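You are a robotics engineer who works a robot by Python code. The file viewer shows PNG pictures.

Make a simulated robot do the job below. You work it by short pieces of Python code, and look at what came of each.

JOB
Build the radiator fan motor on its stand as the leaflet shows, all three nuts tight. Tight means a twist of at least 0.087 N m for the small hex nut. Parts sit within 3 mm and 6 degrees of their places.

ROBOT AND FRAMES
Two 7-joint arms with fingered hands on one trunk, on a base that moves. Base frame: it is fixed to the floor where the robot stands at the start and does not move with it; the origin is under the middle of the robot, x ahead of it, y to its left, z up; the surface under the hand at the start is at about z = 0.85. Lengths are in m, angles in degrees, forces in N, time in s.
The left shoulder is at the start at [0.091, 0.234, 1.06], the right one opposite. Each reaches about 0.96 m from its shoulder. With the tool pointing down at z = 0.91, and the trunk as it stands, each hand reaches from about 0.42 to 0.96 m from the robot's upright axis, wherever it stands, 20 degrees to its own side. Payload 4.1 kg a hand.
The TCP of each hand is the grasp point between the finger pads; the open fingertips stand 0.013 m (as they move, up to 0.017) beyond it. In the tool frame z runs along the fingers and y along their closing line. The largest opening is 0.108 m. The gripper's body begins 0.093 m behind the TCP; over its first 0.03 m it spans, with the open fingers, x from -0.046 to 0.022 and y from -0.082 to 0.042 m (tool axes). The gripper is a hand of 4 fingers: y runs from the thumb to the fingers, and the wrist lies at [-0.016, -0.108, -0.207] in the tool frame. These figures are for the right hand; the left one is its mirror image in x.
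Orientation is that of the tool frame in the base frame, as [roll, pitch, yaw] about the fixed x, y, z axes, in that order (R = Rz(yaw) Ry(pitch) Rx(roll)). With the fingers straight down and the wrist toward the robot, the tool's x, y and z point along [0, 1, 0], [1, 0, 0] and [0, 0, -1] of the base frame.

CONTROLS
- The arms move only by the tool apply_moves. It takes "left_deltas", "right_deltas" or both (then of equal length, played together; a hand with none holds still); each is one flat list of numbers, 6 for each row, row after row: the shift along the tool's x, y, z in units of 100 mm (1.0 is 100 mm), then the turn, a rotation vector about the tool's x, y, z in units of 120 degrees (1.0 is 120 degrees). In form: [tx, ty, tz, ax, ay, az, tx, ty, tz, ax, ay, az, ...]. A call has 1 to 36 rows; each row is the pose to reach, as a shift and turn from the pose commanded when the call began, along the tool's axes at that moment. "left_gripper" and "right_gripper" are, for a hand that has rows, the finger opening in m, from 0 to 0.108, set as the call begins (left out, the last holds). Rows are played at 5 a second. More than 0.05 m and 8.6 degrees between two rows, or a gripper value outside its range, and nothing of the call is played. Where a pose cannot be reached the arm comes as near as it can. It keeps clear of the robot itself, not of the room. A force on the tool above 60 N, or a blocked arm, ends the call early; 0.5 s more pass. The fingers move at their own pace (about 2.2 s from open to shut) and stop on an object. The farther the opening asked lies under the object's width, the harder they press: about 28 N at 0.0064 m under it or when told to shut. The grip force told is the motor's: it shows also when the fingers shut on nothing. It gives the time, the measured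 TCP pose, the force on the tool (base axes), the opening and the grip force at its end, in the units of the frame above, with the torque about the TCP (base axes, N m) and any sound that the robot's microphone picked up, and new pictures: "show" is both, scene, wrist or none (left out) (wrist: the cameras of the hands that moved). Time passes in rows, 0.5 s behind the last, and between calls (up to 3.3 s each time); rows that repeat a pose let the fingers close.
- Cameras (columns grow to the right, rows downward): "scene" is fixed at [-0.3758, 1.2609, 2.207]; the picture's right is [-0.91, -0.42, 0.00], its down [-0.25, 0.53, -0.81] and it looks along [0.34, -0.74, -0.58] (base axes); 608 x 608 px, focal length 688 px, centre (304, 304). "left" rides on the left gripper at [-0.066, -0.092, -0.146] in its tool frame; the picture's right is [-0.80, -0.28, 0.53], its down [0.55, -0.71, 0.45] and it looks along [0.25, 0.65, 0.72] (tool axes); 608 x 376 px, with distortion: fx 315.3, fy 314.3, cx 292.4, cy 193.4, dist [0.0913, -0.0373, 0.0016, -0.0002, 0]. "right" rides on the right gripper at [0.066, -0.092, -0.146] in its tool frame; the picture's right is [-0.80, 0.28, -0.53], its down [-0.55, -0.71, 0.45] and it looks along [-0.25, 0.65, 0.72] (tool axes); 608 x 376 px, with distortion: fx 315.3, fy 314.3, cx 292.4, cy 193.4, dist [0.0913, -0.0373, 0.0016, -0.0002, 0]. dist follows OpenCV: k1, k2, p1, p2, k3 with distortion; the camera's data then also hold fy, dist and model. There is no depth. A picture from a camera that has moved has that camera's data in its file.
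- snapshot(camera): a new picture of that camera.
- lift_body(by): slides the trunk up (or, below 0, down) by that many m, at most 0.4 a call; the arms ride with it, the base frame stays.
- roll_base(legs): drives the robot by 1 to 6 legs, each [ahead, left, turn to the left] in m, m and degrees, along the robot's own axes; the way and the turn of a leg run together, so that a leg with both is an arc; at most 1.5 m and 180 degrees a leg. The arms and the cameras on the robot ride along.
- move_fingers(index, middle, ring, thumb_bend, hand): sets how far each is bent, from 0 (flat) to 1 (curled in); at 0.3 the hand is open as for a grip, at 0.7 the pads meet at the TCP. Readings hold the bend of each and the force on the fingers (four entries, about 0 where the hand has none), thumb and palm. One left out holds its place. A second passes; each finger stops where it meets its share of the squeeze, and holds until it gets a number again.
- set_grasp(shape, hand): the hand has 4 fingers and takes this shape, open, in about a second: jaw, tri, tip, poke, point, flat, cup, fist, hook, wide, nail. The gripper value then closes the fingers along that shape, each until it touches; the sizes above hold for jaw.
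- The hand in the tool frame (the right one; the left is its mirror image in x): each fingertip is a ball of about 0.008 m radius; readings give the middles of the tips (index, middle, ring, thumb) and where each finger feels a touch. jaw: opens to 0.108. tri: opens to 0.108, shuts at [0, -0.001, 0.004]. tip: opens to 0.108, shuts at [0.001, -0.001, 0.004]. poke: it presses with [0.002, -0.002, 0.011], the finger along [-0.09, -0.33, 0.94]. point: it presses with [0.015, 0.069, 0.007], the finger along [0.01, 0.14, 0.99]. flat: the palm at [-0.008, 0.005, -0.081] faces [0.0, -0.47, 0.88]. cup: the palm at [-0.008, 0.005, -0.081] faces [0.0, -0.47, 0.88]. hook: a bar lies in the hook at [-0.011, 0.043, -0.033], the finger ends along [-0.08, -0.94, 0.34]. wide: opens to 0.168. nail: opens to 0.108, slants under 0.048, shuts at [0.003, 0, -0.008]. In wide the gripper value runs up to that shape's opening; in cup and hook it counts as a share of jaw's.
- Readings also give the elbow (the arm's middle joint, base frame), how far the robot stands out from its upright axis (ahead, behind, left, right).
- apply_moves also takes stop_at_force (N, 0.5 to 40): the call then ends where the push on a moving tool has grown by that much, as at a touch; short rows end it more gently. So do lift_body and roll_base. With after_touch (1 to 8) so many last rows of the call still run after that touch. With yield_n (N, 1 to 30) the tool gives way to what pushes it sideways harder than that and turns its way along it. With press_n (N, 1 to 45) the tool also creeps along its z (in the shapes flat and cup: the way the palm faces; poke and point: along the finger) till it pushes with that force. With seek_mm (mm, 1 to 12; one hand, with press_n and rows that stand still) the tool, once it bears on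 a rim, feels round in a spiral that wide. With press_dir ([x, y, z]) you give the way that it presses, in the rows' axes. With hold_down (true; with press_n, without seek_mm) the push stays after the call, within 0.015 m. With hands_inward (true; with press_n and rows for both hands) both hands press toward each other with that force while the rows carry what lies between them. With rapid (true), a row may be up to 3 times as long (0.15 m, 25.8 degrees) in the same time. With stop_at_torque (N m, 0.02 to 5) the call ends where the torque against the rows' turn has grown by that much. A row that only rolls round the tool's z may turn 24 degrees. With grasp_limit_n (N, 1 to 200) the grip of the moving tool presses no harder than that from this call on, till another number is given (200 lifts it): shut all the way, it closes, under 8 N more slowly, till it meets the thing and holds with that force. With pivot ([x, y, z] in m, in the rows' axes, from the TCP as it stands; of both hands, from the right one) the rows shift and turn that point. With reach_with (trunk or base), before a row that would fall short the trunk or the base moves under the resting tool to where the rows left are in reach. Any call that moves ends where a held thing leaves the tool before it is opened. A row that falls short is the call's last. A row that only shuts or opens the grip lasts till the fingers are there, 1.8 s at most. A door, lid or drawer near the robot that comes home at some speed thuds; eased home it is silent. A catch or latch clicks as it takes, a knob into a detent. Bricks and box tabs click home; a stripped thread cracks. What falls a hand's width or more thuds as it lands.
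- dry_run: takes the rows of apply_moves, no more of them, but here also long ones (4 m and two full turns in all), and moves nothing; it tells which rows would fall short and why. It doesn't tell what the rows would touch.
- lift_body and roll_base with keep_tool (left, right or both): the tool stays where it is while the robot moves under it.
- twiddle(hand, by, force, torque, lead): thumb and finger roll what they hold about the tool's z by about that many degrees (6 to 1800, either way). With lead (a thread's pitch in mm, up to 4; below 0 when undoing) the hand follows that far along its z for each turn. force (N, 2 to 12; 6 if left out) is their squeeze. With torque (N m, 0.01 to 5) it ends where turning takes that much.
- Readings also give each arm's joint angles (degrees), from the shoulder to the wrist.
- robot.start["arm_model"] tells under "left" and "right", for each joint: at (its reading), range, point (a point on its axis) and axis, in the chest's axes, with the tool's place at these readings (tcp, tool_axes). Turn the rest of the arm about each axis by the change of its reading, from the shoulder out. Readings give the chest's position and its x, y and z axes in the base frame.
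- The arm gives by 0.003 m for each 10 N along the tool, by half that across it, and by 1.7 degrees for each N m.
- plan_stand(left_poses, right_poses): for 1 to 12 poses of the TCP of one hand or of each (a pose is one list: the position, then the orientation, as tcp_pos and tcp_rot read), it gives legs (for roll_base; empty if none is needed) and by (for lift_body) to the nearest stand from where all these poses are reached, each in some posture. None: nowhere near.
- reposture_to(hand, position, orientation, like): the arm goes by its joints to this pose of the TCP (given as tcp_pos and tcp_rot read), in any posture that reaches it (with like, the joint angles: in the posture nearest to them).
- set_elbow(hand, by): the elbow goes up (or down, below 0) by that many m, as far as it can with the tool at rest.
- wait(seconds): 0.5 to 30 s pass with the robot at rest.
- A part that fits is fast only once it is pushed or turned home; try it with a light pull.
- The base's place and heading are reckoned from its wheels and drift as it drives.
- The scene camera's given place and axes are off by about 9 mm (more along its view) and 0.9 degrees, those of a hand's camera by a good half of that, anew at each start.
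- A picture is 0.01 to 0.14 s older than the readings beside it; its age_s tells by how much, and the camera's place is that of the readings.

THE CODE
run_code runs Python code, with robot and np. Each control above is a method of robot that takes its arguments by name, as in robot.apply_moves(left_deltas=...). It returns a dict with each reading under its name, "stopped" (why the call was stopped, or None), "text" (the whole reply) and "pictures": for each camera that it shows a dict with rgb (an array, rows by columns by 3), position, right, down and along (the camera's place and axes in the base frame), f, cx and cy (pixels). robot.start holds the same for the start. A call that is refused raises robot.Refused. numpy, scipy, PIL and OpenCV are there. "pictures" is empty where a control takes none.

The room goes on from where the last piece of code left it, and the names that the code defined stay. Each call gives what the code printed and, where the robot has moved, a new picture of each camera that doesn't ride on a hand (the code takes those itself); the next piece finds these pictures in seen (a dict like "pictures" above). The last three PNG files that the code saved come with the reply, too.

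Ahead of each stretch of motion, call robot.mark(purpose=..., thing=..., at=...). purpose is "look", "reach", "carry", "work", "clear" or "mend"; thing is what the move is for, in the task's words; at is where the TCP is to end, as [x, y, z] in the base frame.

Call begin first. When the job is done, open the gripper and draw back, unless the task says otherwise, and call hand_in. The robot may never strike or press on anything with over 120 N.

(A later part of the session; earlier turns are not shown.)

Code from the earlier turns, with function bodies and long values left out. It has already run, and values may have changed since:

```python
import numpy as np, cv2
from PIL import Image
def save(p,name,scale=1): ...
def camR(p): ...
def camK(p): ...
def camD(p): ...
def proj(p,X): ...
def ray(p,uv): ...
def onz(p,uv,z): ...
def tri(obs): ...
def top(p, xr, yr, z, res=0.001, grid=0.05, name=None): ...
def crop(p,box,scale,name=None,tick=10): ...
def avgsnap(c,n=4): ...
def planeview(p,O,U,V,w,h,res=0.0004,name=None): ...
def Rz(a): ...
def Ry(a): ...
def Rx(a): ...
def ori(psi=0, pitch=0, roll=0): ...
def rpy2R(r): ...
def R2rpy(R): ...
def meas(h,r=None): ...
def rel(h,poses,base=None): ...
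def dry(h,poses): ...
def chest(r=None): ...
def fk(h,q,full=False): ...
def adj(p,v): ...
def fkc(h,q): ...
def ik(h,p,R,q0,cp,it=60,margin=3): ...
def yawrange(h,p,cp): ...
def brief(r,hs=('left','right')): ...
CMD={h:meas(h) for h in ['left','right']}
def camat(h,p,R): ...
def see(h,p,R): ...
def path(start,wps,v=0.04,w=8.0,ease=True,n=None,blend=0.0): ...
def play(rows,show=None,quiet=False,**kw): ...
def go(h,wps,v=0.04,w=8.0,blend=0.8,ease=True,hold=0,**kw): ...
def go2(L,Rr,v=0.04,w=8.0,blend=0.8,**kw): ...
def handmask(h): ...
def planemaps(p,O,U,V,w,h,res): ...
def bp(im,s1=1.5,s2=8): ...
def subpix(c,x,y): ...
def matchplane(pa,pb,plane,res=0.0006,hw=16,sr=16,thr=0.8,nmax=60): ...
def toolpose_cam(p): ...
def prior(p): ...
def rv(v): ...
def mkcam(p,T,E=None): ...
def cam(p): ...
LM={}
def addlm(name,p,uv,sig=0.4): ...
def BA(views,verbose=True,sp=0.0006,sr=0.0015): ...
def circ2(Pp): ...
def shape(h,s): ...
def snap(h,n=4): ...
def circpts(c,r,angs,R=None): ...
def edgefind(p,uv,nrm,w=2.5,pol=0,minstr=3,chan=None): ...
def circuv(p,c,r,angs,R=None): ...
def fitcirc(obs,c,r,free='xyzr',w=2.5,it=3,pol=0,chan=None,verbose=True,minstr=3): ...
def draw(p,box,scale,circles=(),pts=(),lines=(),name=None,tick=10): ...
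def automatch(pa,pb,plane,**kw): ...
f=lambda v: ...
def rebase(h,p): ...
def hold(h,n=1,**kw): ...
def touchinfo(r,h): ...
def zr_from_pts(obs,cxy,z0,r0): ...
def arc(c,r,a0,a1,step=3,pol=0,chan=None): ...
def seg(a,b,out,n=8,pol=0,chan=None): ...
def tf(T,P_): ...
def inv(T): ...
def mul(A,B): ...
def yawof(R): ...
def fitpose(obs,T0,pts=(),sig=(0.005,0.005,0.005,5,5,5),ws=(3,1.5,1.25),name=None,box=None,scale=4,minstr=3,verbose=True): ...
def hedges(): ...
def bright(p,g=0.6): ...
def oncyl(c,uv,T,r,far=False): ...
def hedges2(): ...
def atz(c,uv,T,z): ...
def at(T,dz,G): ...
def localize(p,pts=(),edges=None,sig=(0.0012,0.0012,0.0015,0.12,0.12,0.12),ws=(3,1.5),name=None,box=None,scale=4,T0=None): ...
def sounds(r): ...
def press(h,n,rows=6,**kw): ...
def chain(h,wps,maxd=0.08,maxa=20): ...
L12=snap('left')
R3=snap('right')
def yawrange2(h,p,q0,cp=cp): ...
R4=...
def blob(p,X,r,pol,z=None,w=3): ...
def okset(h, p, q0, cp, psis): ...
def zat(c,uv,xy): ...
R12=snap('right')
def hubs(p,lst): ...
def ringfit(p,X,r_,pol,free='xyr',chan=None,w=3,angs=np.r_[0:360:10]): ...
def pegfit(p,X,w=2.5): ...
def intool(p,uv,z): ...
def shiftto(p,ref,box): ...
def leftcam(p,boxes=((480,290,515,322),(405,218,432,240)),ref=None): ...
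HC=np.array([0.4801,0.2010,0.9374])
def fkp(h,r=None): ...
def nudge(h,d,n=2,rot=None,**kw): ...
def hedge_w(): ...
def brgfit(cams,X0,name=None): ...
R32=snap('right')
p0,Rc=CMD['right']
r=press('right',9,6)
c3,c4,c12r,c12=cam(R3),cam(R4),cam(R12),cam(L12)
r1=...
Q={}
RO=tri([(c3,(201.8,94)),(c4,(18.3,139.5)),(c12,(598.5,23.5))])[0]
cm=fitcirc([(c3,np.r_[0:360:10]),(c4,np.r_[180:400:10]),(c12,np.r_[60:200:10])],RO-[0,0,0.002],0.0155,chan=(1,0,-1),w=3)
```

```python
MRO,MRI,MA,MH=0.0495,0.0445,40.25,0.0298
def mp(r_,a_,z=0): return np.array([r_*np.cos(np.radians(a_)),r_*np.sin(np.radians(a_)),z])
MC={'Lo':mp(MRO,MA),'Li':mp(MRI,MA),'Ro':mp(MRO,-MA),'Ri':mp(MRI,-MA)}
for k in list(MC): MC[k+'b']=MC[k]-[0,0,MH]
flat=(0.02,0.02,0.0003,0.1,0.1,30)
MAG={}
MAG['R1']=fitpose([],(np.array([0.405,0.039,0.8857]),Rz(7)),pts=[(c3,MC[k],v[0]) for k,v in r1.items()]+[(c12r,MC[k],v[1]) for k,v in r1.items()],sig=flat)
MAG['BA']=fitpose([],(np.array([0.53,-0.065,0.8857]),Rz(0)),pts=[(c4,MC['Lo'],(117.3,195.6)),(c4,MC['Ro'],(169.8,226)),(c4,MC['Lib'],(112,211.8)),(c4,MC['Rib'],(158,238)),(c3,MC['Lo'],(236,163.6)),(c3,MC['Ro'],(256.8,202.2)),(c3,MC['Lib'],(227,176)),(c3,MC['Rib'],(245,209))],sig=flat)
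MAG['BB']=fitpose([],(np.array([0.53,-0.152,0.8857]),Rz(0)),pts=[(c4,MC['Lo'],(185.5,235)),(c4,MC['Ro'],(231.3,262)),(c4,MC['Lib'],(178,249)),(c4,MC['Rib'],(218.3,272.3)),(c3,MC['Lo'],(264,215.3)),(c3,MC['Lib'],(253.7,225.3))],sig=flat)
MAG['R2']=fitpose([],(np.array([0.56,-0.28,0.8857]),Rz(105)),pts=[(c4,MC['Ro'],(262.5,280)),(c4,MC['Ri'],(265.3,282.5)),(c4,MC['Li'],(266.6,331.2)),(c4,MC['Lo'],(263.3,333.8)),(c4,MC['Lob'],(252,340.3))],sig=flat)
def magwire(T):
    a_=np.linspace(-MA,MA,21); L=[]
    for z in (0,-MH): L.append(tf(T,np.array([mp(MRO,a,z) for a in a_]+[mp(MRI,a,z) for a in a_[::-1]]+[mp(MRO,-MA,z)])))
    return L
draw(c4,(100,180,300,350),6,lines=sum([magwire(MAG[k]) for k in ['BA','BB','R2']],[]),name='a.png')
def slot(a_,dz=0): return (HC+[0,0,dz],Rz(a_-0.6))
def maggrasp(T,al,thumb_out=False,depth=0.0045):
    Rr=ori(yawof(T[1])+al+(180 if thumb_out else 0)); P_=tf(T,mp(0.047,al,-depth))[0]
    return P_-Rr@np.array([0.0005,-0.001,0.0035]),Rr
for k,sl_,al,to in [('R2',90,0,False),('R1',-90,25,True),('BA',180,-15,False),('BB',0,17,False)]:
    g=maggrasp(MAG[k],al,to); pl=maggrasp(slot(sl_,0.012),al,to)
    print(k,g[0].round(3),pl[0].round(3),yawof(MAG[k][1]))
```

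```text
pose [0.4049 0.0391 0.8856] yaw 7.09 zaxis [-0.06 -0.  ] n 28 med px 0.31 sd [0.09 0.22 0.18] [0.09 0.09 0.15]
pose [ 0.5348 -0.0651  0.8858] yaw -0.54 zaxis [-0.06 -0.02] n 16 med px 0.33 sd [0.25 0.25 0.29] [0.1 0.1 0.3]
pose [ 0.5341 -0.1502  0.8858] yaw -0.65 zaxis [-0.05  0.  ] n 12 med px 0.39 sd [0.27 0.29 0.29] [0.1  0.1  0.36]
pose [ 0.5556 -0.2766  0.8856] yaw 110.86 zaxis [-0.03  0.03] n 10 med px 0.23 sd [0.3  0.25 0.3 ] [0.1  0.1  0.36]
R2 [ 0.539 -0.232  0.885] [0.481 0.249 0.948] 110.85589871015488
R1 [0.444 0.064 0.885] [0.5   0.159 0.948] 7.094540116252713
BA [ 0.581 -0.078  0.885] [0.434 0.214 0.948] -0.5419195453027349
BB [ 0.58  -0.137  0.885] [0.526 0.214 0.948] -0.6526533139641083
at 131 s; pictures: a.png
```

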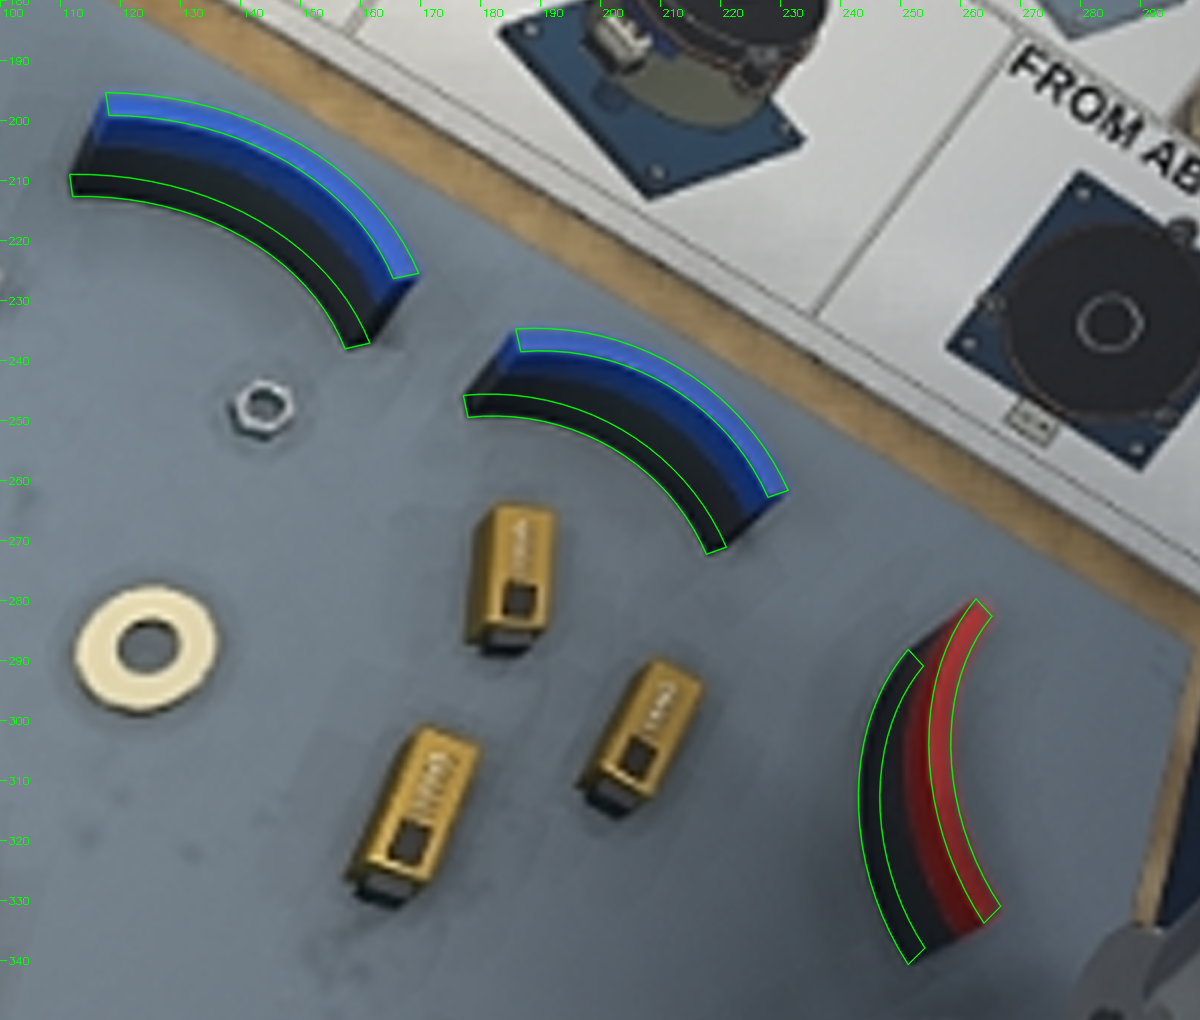

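```python
CMD['right']=(meas('right')[0]-[0,0,0.003],meas('right')[1]); p0,Rc=CMD['right']
CMD['left']=cam(L12)['T']
g=maggrasp(MAG['R2'],0)
robot.mark(purpose='reach',thing='red magnet',at=g[0].tolist())
r=go2([((0.465,0.365,1.085),ori(-17))],[(p0+[0,0,0.085],Rc),((0.48,0.05,1.0),ori(103)),(g[0]+[-0.005,0.03,0.085],g[1]),(g[0]+[0,0,0.032],g[1])],v=0.036,blend=0.8,right_gripper=0.02)
touchinfo(r,'right')
R33=snap('right'); LB=snap('left')
draw(bright(cam(R33)),(200,180,380,340),6,lines=magwire(MAG['R2']),name='a.png')
draw(bright(cam(LB)),(380,110,608,330),5,[np.r_[HC,0.0518]],pts=[LM[k]['X'] for k in ['s0','sL','sR','bFL','bFR','bBL','cFL','cBL']],name='b.png');
```

```text
t=134.9 stopped=None
 left p=[0.4651, 0.364, 1.0854] rpy=[-180.0, -0.2, 73.2] psi=-16.8 F=[0.2, -0.5, 0.0] T=[0.01, -0.03, -0.03] open=0.1251 gf=0.2 elbow=[0.0574, 0.5236, 1.1869] q=[125.0, 110.8, -98.1, 122.7, 105.3, -68.9, 20.8]
 right p=[0.5392, -0.2324, 0.9182] rpy=[-179.6, -0.2, -158.9] psi=111.1 F=[-0.1, -0.1, 0.2] T=[-0.01, -0.01, 0.0] open=0.0198 gf=0.0 elbow=[0.3335, -0.5521, 1.1451] q=[89.5, 64.4, -73.3, 101.1, 133.8, -71.8, -59.8]
  left joints allow a turn about the tool's z of: [180.0, -160.0]
  right joints allow a turn about the tool's z of: [250.0, -130.0]
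  meas-cmd left [ 0.1 -1.   0.4] [ 0.19 -0.06  0.2 ]
  meas-cmd right [ 0.2 -0.8  1.6] [-0.45  0.04  0.24]
 tips [[-0.0007, 0.0164, 0.0042], [-0.0104, -0.0038, -0.0503], [-0.0277, -0.0086, -0.0602], [-0.0008, -0.0185, 0.003]] ff [0.0, 0.0, 0.1, 0.1, 0.0, 0.0] bend [0.62, 0.93, 0.95, 0.63]
at 135 s; pictures: scene, a.png, b.png
```

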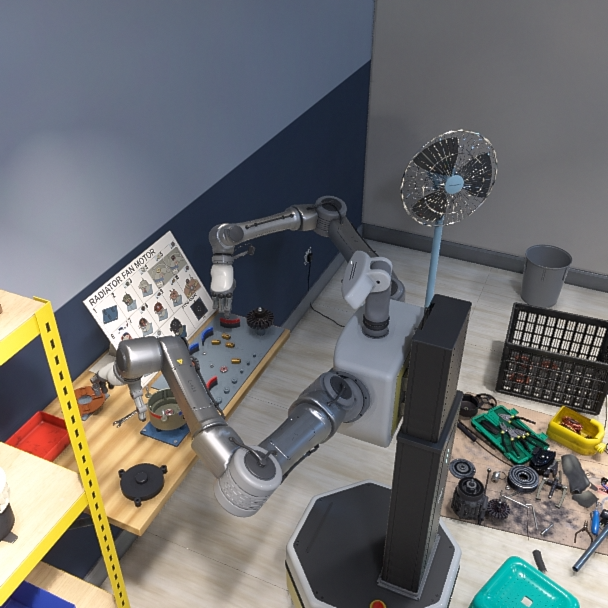

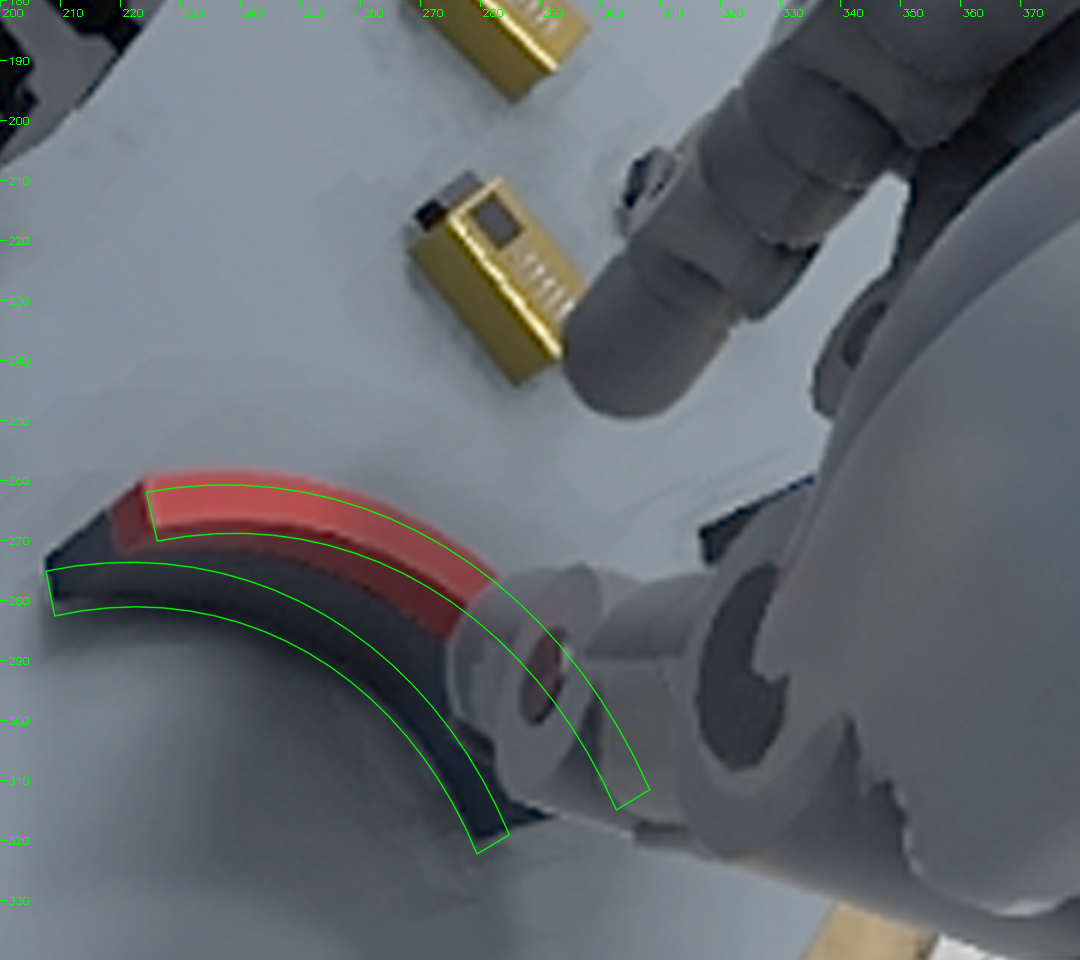

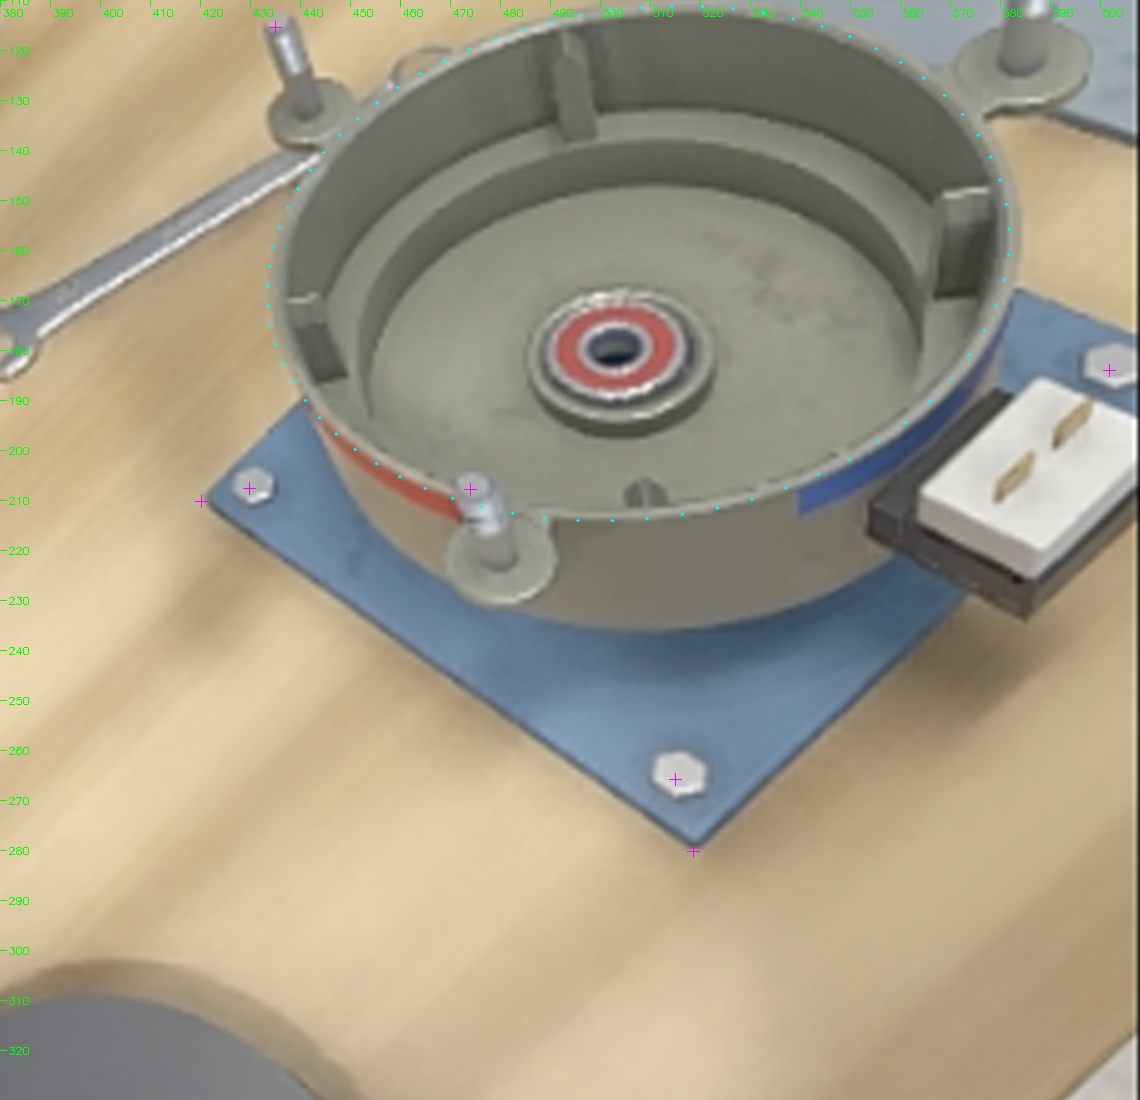

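```python
cLB=localize(LB,[('s0',(435.8,114.3)),('sL',(474.3,206.6)),('bFL',(515.8,264.3)),('bBL',(430.7,206.6)),('bFR',(602.6,182.7)),('cFL',(518.9,279.3)),('cBL',(420.8,209.3))])
def leftcam(p,boxes=((502,252,530,286),(415,196,440,220))):
    c=dict(cam(LB)); sh=[shiftto(p,LB,b) for b in boxes]; d=np.mean([s for s,m in sh if m>0.7],0); print('left shift',d.round(2),[round(m,2) for s,m in sh])
    c['rgb']=p['rgb']; c['cx']=c['cx']+d[0]; c['cy']=c['cy']+d[1]; return c
def pinchmask(extra=None):
    m=np.full((376,608),255,np.uint8)
    cv2.fillPoly(m,[np.array([(608,140),(450,98),(390,100),(380,125),(340,160),(305,205),(298,222),(286,240),(290,256),(304,262),(320,250),(322,262),(290,252),(272,268),(270,300),(284,320),(330,332),(380,352),(400,340),(470,285),(540,376),(608,376)])],0)
    return m
def magedges(T,c,col):
    ch={'r':(-1,0.5,0.5),'b':(0.6,0.4,-1)}[col]
    E=[arc((0,0,0),MRO,-MA+3,MA-3,3,0),arc((0,0,0),MRI,-MA+3,MA-3,3,0)]
    o=tf(inv(T),c['position'])[0]
    vis=lambda a_,r_,s:s*((o[:2]-mp(r_,a_)[:2])@mp(1,a_)[:2])>0.01
    for r_,s in ((MRO,1),(MRI,-1)):
        aa=[a_ for a_ in np.arange(-MA+3,MA-2,3) if vis(a_,r_,s)]
        if len(aa)>1: E.append(arc((0,0,-MH),r_,aa[0],aa[-1],3,0))
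    for sgn in (1,-1):
        t=np.array([-np.sin(np.radians(sgn*MA)),np.cos(np.radians(sgn*MA)),0])*sgn
        E.append(seg(mp(MRI,sgn*MA),mp(MRO,sgn*MA),t,4))
        ev=(o-mp(0.047,sgn*MA))@t>0
        for r_,s in ((MRO,1),(MRI,-1)):
            if ev!=vis(sgn*MA,r_,s): E.append(seg(mp(r_,sgn*MA),mp(r_,sgn*MA,-MH),t+s*mp(1,sgn*MA),8))
        if ev: E.append(seg(mp(MRI,sgn*MA,-MH),mp(MRO,sgn*MA,-MH),(0,0,-1),4))
    return E
def magfit(cams,T0,col,sig,name=None,ws=(3.5,2,1.25),pts=(),minstr=4):
    T=fitpose([(c_,magedges(T0,c_,col)) for c_ in cams],T0,sig=sig,ws=ws,pts=pts,minstr=minstr)
    if name:
        ims=[]
        for c_ in cams:
            u=proj(c_,tf(T,mp(0.043,0,-0.012)))[0].round().astype(int); ims.append(draw(bright(c_),(u[0]-70,u[1]-65,u[0]+70,u[1]+65),6,lines=magwire(T)))
        Image.fromarray(np.hstack(ims)).save(name)
    return T
c=cam(R33); c['emask']=pinchmask()
Tm=magfit([c],MAG['R2'],'r',(0.003,0.003,0.0005,0.1,0.1,2),'a.png')
```

```text
localize d [-0.6  1.   0.2] [ 0.08 -0.03  0.07] res [[-0.2, 0.1], [0.2, -0.1], [-0.1, 0.3], [-0.3, -0.0], [0.0, 0.2], [0.2, -0.3], [-0.1, -0.1]]
pose [ 0.5544 -0.276   0.8856] yaw 110.82 zaxis [-0.03 -0.03] n 56 med px 0.08 sd [0.11 0.26 0.44] [0.09 0.09 0.19]
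at 135 s; pictures: a.png
```

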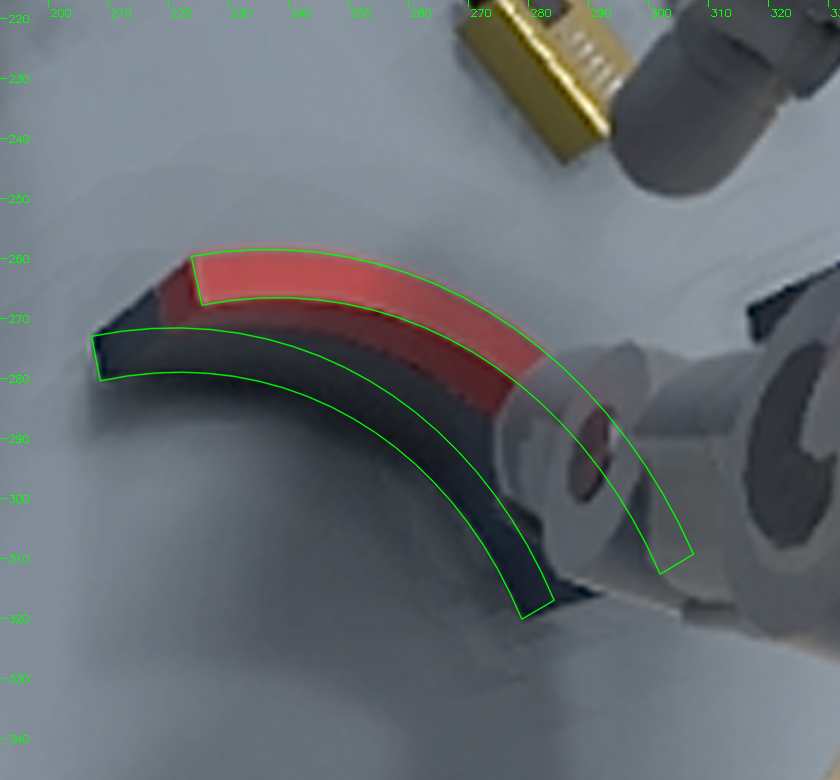

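```python
rebase('right',R33)
g=maggrasp(Tm,0,depth=0.0058)
r=go('right',[g],v=0.011,ease=False,quiet=True)
r=hold('right',1,right_gripper=0.0,grasp_limit_n=15); touchinfo(r,'right')
R34=snap('right'); c=cam(R34); c['emask']=pinchmask()
Tm2=magfit([c],Tm,'r',(0.003,0.003,0.0007,2,2,3),'a.png')
G=mul(inv(c['T']),Tm2)
```

```text
rebase right [ 0.9 -0.1  2.4] [-0.42  0.03  0.22]
t=137.4 stopped=None
 right p=[0.5381, -0.2322, 0.8822] rpy=[179.9, -0.3, -159.4] psi=110.6 F=[-0.8, -0.5, -0.6] T=[0.0, 0.0, -0.01] open=0.0029 gf=15.0 elbow=[0.3346, -0.5555, 1.1226] q=[85.9, 64.0, -73.9, 102.7, 131.3, -68.7, -60.3]
  left_mean force: [0.1, 0.02, -0.01]
  right_mean force: [0.0, -0.12, 0.12]
  right_touch: [[0.0023, 0.0023, 0.0045], None, None, [0.0014, -0.0027, 0.0035]]
  right joints allow a turn about the tool's z of: [200.0, -140.0]
  meas-cmd right [ 0.3 -1.3 -1.1] [-0.01  0.32 -0.23]
 tips [[0.0022, 0.0064, 0.0035], [-0.0097, -0.0033, -0.0545], [-0.0267, -0.0082, -0.0618], [0.0016, -0.0089, 0.0035]] ff [11.1, 0.0, 0.0, 0.0, 11.2, 0.0] bend [0.7, 0.94, 0.97, 0.68]
pose [ 0.5566 -0.2738  0.8859] yaw 113.62 zaxis [0.33 3.1 ] n 37 med px 0.12 sd [0.24 0.58 0.66] [0.39 0.3  0.46]
at 137 s; pictures: scene, a.png
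```

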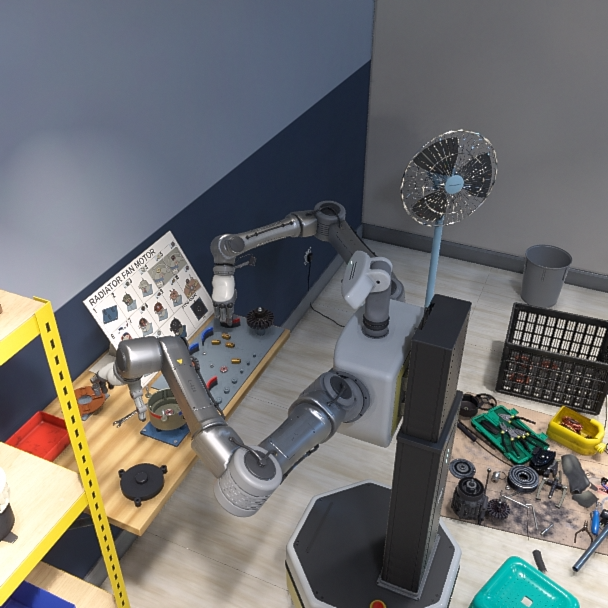

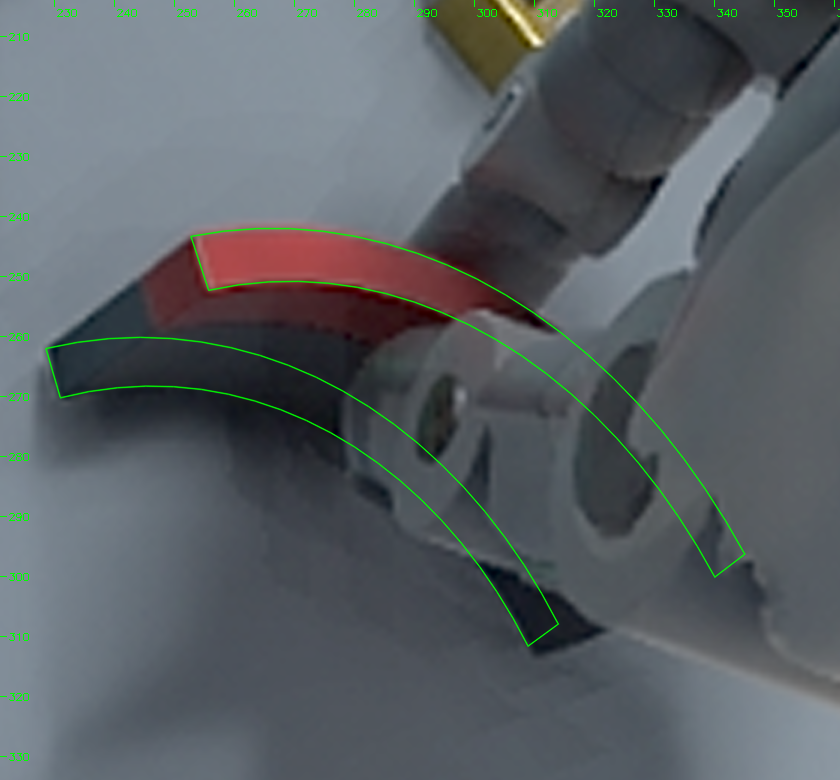

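```python
rebase('right',R34); p0,Rc=CMD['right']
TSl=slot(90)
hov=at(TSl,0.036,G); print(hov[0],R2rpy(hov[1]))
robot.mark(purpose='carry',thing='red magnet',at=at(TSl,0.013,G)[0].tolist())
r=go('right',[(p0+[0,0,0.05],Rc),((0.50,-0.08,1.01),ori(100)),(hov[0]+[0,-0.03,0.04],hov[1]),(hov[0]+[0,0,0.025],hov[1]),hov],v=0.032,blend=0.8); touchinfo(r,'right')
R35=snap('right'); L24=snap('left'); cl=leftcam(L24)
def hedge_auto(c):
    o=c['position']-HC; az=np.degrees(np.arctan2(o[1],o[0]))
    E=[arc(HC,0.0518,0,357,3,0),arc(HC-[0,0,0.0542],0.0514,az-55,az+55,4,0),arc(np.r_[HC[:2],0.8984],0.0092,0,350,12,chan=(-1,0.5,0.5))]
    for k in ('l0','lL','lR'):
        a_=np.degrees(np.arctan2(*(LM[k]['X']-HC)[1::-1])); E.append(arc(np.r_[LM[k]['X'][:2],HC[2]],0.008,a_-100,a_+100,12,0))
    return E
save(R35,'r.png',2); crop(bright(L24),(380,60,608,280),5,'l.png');
draw(bright(cam(R35)),(150,130,420,376),4,[np.r_[HC,0.0518]],pts=[LM[k]['X'] for k in ['s0','sL','sR','bFL','bFR','bBL','cFL']],lines=magwire(mul(cam(R35)['T'],G)),name='a.png');
```

```text
rebase right [ 0.6 -1.2 -0.6] [-0.07  0.31 -0.21]
[0.48065458 0.24663874 0.9723907 ] [177.17370007   1.08073118 176.40527781]
t=141.9 stopped=None
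 right p=[0.4787, 0.2471, 0.9727] rpy=[177.1, 1.2, 176.7] psi=86.8 F=[0.0, 0.0, -0.3] T=[0.0, -0.02, 0.0] open=0.0023 gf=15.3 elbow=[0.3827, -0.1999, 1.2312] q=[118.3, 14.4, -86.7, 84.6, 113.7, -36.9, 4.6]
  right_touch: [[0.0019, 0.0023, 0.0039], None, None, [0.0008, -0.0019, 0.0026]]
  right joints allow a turn about the tool's z of: [20.0, -50.0]
  meas-cmd right [-2.   0.5  0.3] [ 0.07 -0.12  0.3 ]
 tips [[0.0022, 0.0064, 0.0035], [-0.0102, -0.0019, -0.0625], [-0.0272, -0.0044, -0.071], [0.0016, -0.0089, 0.0035]] ff [13.6, 0.0, 0.0, 0.1, 13.6, 0.0] bend [0.7, 1.0, 1.0, 0.69]
left shift [0.75 0.34] [0.98, 0.61]
at 142 s; pictures: scene, r.png, l.png, a.png
```

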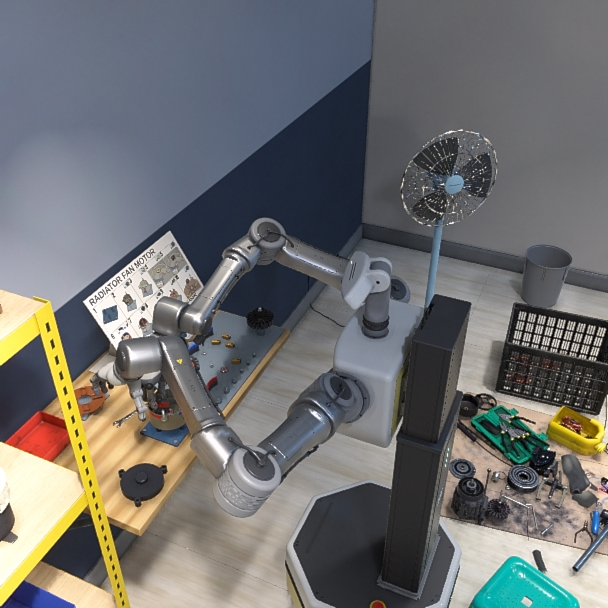

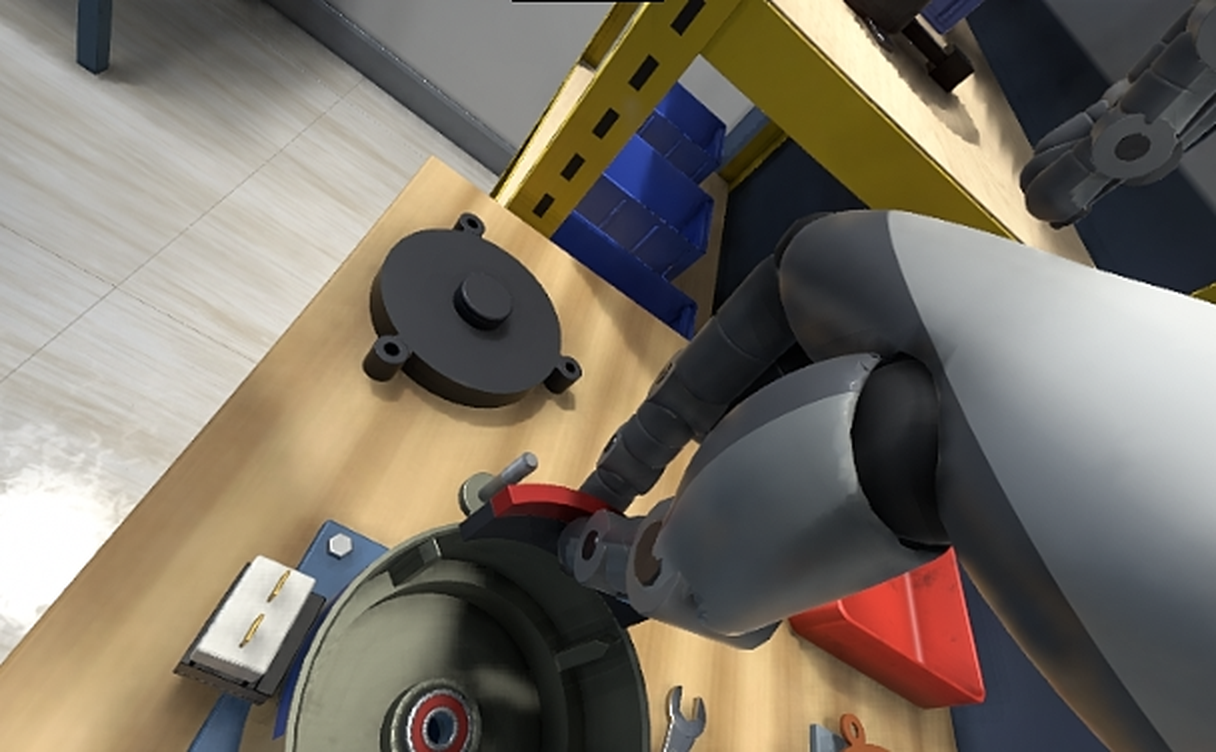

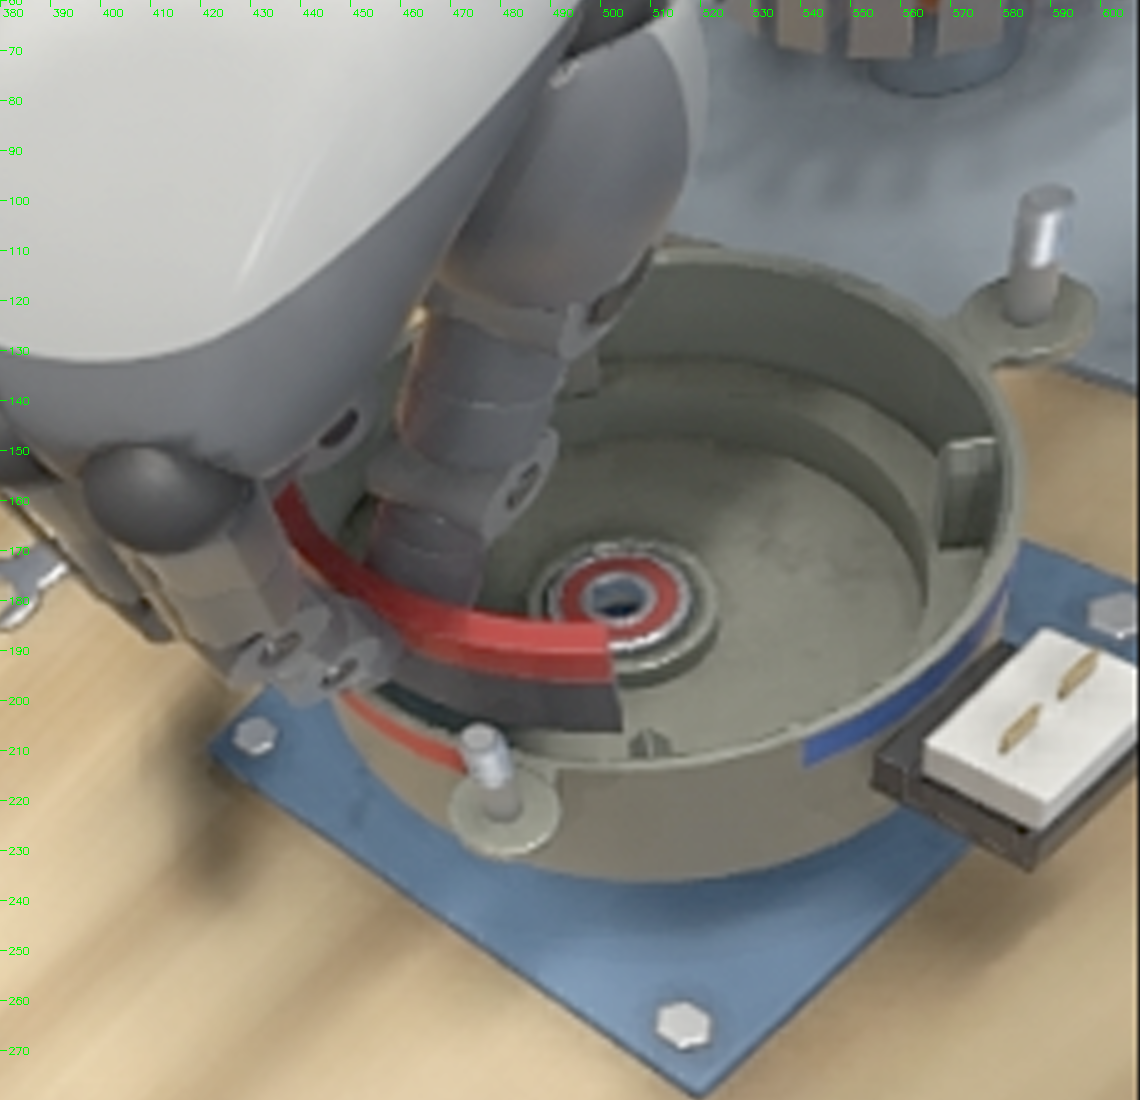

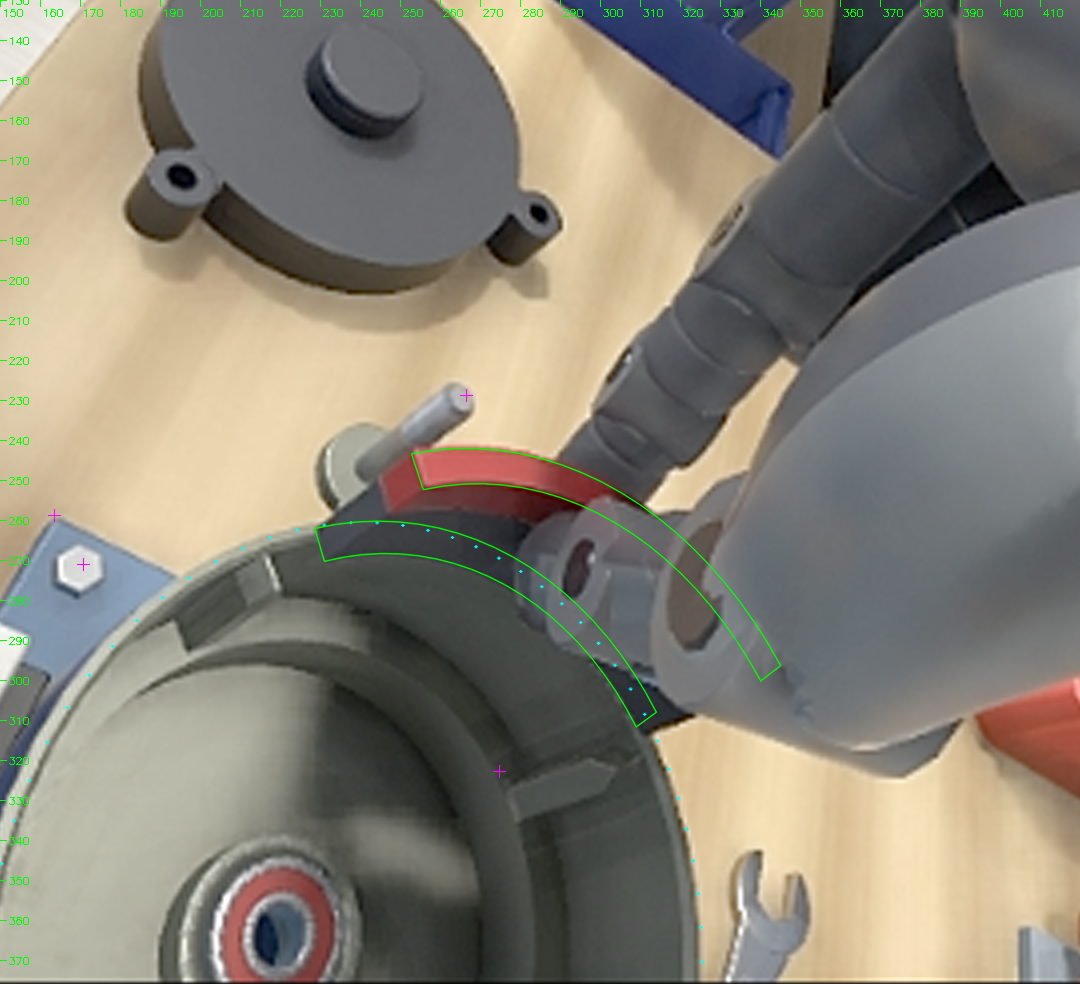

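```python
R35['emask']=pinchmask()
c=localize(R35,[('bFL',(169.8,272.0)),('cFL',(163.3,259.3)),('sL',(265.2,229.2))],edges=[arc(HC,0.0518,130,170,3,0),arc(HC,0.0518,20,55,3,0),arc(np.r_[HC[:2],0.8984],0.0092,0,350,12,chan=(-1,0.5,0.5))],ws=(3,1.5))
lm=np.full((376,608),255,np.uint8); cv2.fillPoly(lm,[np.array([(380,60),(520,60),(480,178),(462,176),(462,200),(440,205),(380,200)])],0); cl['emask']=lm
Tm3=magfit([c,cl],mul(c['T'],G),'r',(0.003,0.003,0.003,3,3,3),'a.png',pts=[(cl,MC['Li'],(501.2,184.8)),(cl,MC['Lob'],(504.6,206.6)),(cl,MC['Lo'],(501.8,190.3))],ws=(2.5,1.5,1.25))
print('off',((Tm3[0]-HC)*1000).round(1),'bottom',((tf(Tm3,mp(0.047,0,-MH))-tf(TSl,mp(0.047,0,0)))*1000).round(1))
```

```text
localize d [-0.4  0.5  0.7] [-0.1  -0.13 -0.06] res [[0.7, -0.0], [-0.1, 0.4], [1.1, 1.1]]
pose [0.4779 0.2007 0.9765] yaw 89.03 zaxis [-0.73  0.7 ] n 92 med px 0.12 sd [0.2  0.1  0.15] [0.15 0.2  0.26]
off [-2.2 -0.3 39.1] bottom [[-1.5 -0.7  8.7]]
at 142 s; pictures: a.png
```

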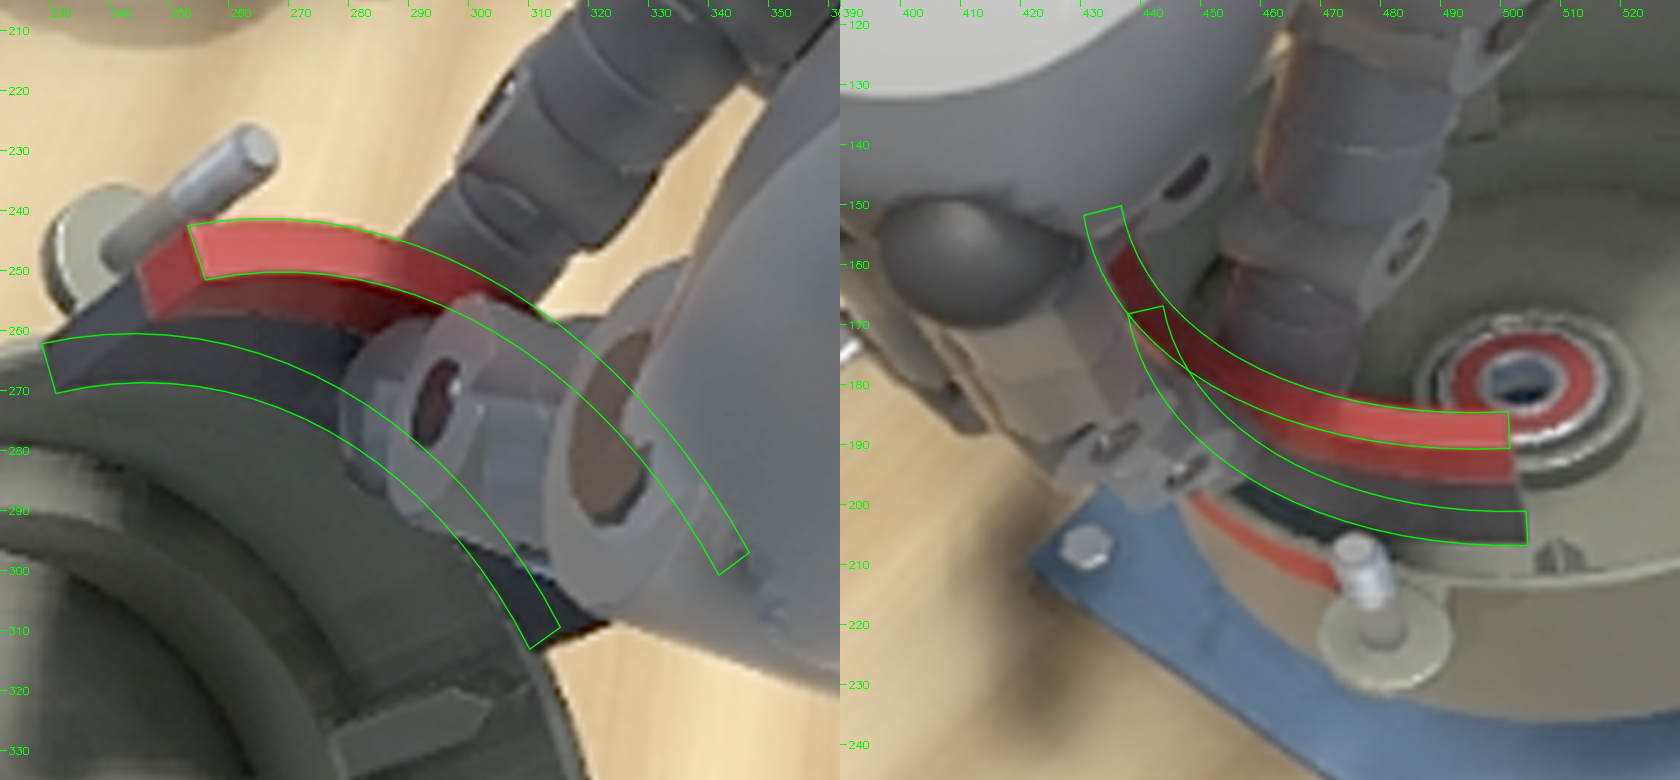

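```python
def maginsert(TSl,G,f=3):
    rad=TSl[1][:,0]
    ps=[at((TSl[0]-rad*i_,TSl[1]),dz,G) for dz,i_ in [(0.035,0.0015),(0.0315,0.0015),(0.028,0.0014),(0.025,0.0009),(0.0215,0.0004),(0.018,0.0002),(0.015,0),(0.0125,0),(0.0105,0)]]
    r=play({'right':ps},stop_at_force=f); touchinfo(r,'right'); sounds(r); return r
rebase('right',R35); G=mul(inv(c['T']),Tm3)
r=maginsert(TSl,G)
R36=snap('right'); L25=snap('left'); cl=leftcam(L25); c=cam(R36)
T_=mul(c['T'],G); print(((T_[0]-HC)*1000).round(1))
Image.fromarray(np.hstack([draw(bright(c),(210,210,350,340),6,lines=magwire(T_)),draw(bright(cl),(400,130,540,260),6,lines=magwire(T_))])).save('a.png')
```

```text
rebase right [-1.4  0.6  0.6] [ 0.05 -0.33  0.25]
t=144.2 stopped=None
 right p=[0.4797, 0.2479, 0.946] rpy=[176.4, 0.3, 176.7] psi=86.7 F=[0.2, 0.4, 1.1] T=[0.02, -0.03, -0.03] open=0.0023 gf=14.9 elbow=[0.3885, -0.1996, 1.2158] q=[116.1, 13.8, -88.1, 85.5, 111.8, -34.4, 5.5]
  right_touch: [[0.0016, 0.0019, 0.0041], None, None, [0.001, -0.0023, 0.0041]]
  right joints allow a turn about the tool's z of: [20.0, -60.0]
  meas-cmd right [-1.4  0.3  1. ] [ 0.07  0.33 -0.31]
 tips [[0.0022, 0.0064, 0.0035], [-0.0102, -0.0019, -0.0625], [-0.0272, -0.0044, -0.071], [0.0016, -0.0089, 0.0035]] ff [15.6, 0.0, 0.0, 0.0, 13.4, 0.0] bend [0.7, 1.0, 1.0, 0.69]
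left shift [ 1.   -0.02] [1.0, 0.33]
[-0.5 -0.3 12.1]
at 144 s; pictures: scene, a.png
```

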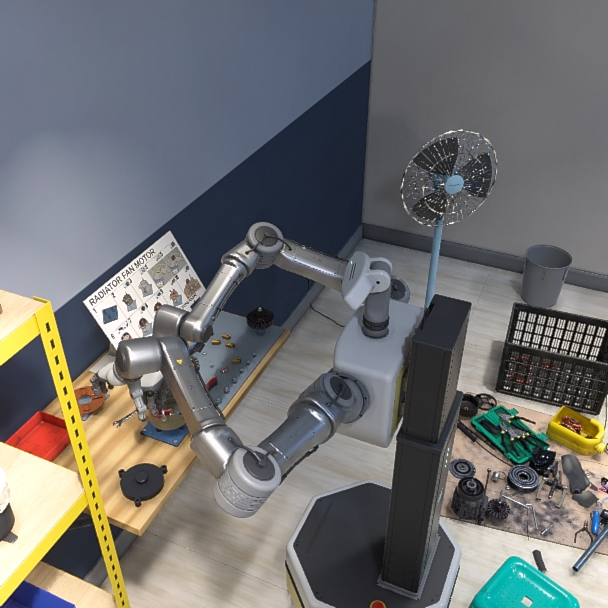

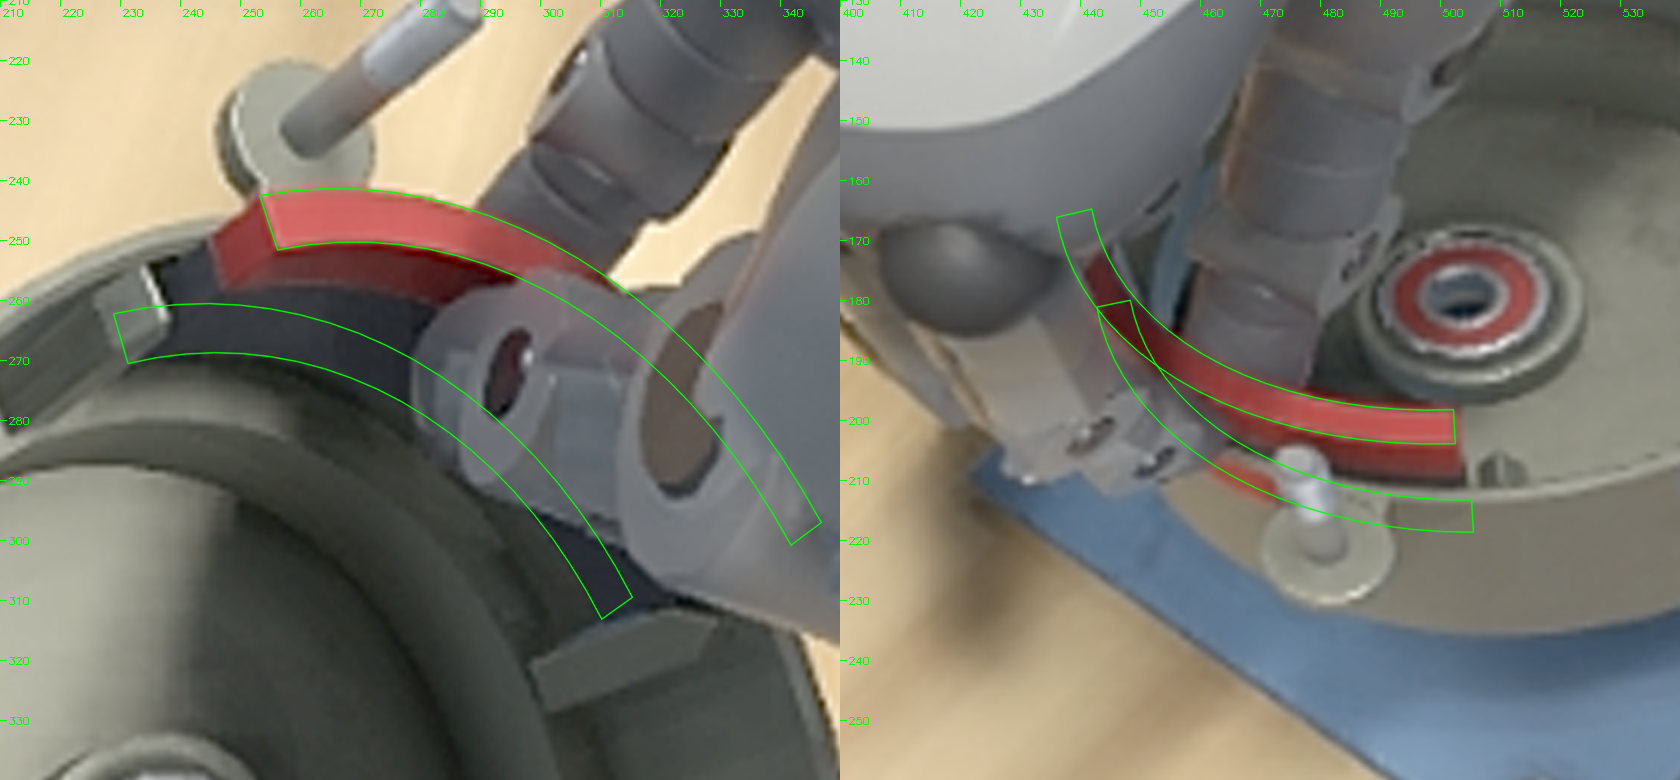

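```python
robot.mark(purpose='clear',thing='red magnet',at=CMD['right'][0].tolist())
r=hold('right',1,right_gripper=0.013); touchinfo(r,'right'); sounds(r)
R37=snap('right'); L26=snap('left'); cl=leftcam(L26); c=cam(R37)
Image.fromarray(np.hstack([draw(bright(c),(190,210,350,350),5.5,lines=magwire(TSl)),draw(bright(cl),(400,130,560,270),5.5,lines=magwire(TSl))])).save('a.png')
```

```text
t=145.7 stopped=None
 right p=[0.4801, 0.2476, 0.9461] rpy=[176.3, 0.3, 176.6] psi=86.6 F=[-0.1, -0.1, 0.2] T=[0.01, -0.01, -0.01] open=0.0138 gf=0.1 elbow=[0.3885, -0.1996, 1.2158] q=[116.1, 13.8, -88.1, 85.5, 111.8, -34.4, 5.5]
  left_mean force: [-0.12, 0.06, 0.09]
  right_mean force: [0.18, 0.23, 1.0]
  right joints allow a turn about the tool's z of: [20.0, -60.0]
  meas-cmd right [-1.  -0.   1.1] [ 0.17  0.32 -0.41]
 tips [[0.0005, 0.0143, 0.0041], [-0.0091, -0.0042, -0.0587], [-0.0272, -0.0065, -0.0653], [-0.0004, -0.0141, 0.0034]] ff [0.0, 0.0, 0.0, 0.0, 0.0, 0.1] bend [0.65, 0.98, 0.98, 0.65]
Traceback (most recent call last):
  File "code90", line 4, in <module>
    R37=snap('right'); L26=snap('left'); cl=leftcam(L26); c=cam(R37)
                                            ~~~~~~~^^^^^
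  File "code85", line 4, in leftcam
    c=dict(cam(LB)); sh=[shiftto(p,LB,b) for b in boxes]; d=np.mean([s for s,m in sh if m>0.7],0); print('left shift',d.round(2),[round(m,2) for s,m in sh])
                         ~~~~~~~^^^^^^^^
  File "code67", line 11, in shiftto
    return np.array(s)-5,mx
           ~~~~~~~~~~~^~
TypeError: unsupported operand type(s) for -: 'NoneType' and 'int'
at 146 s; pictures: scene
```

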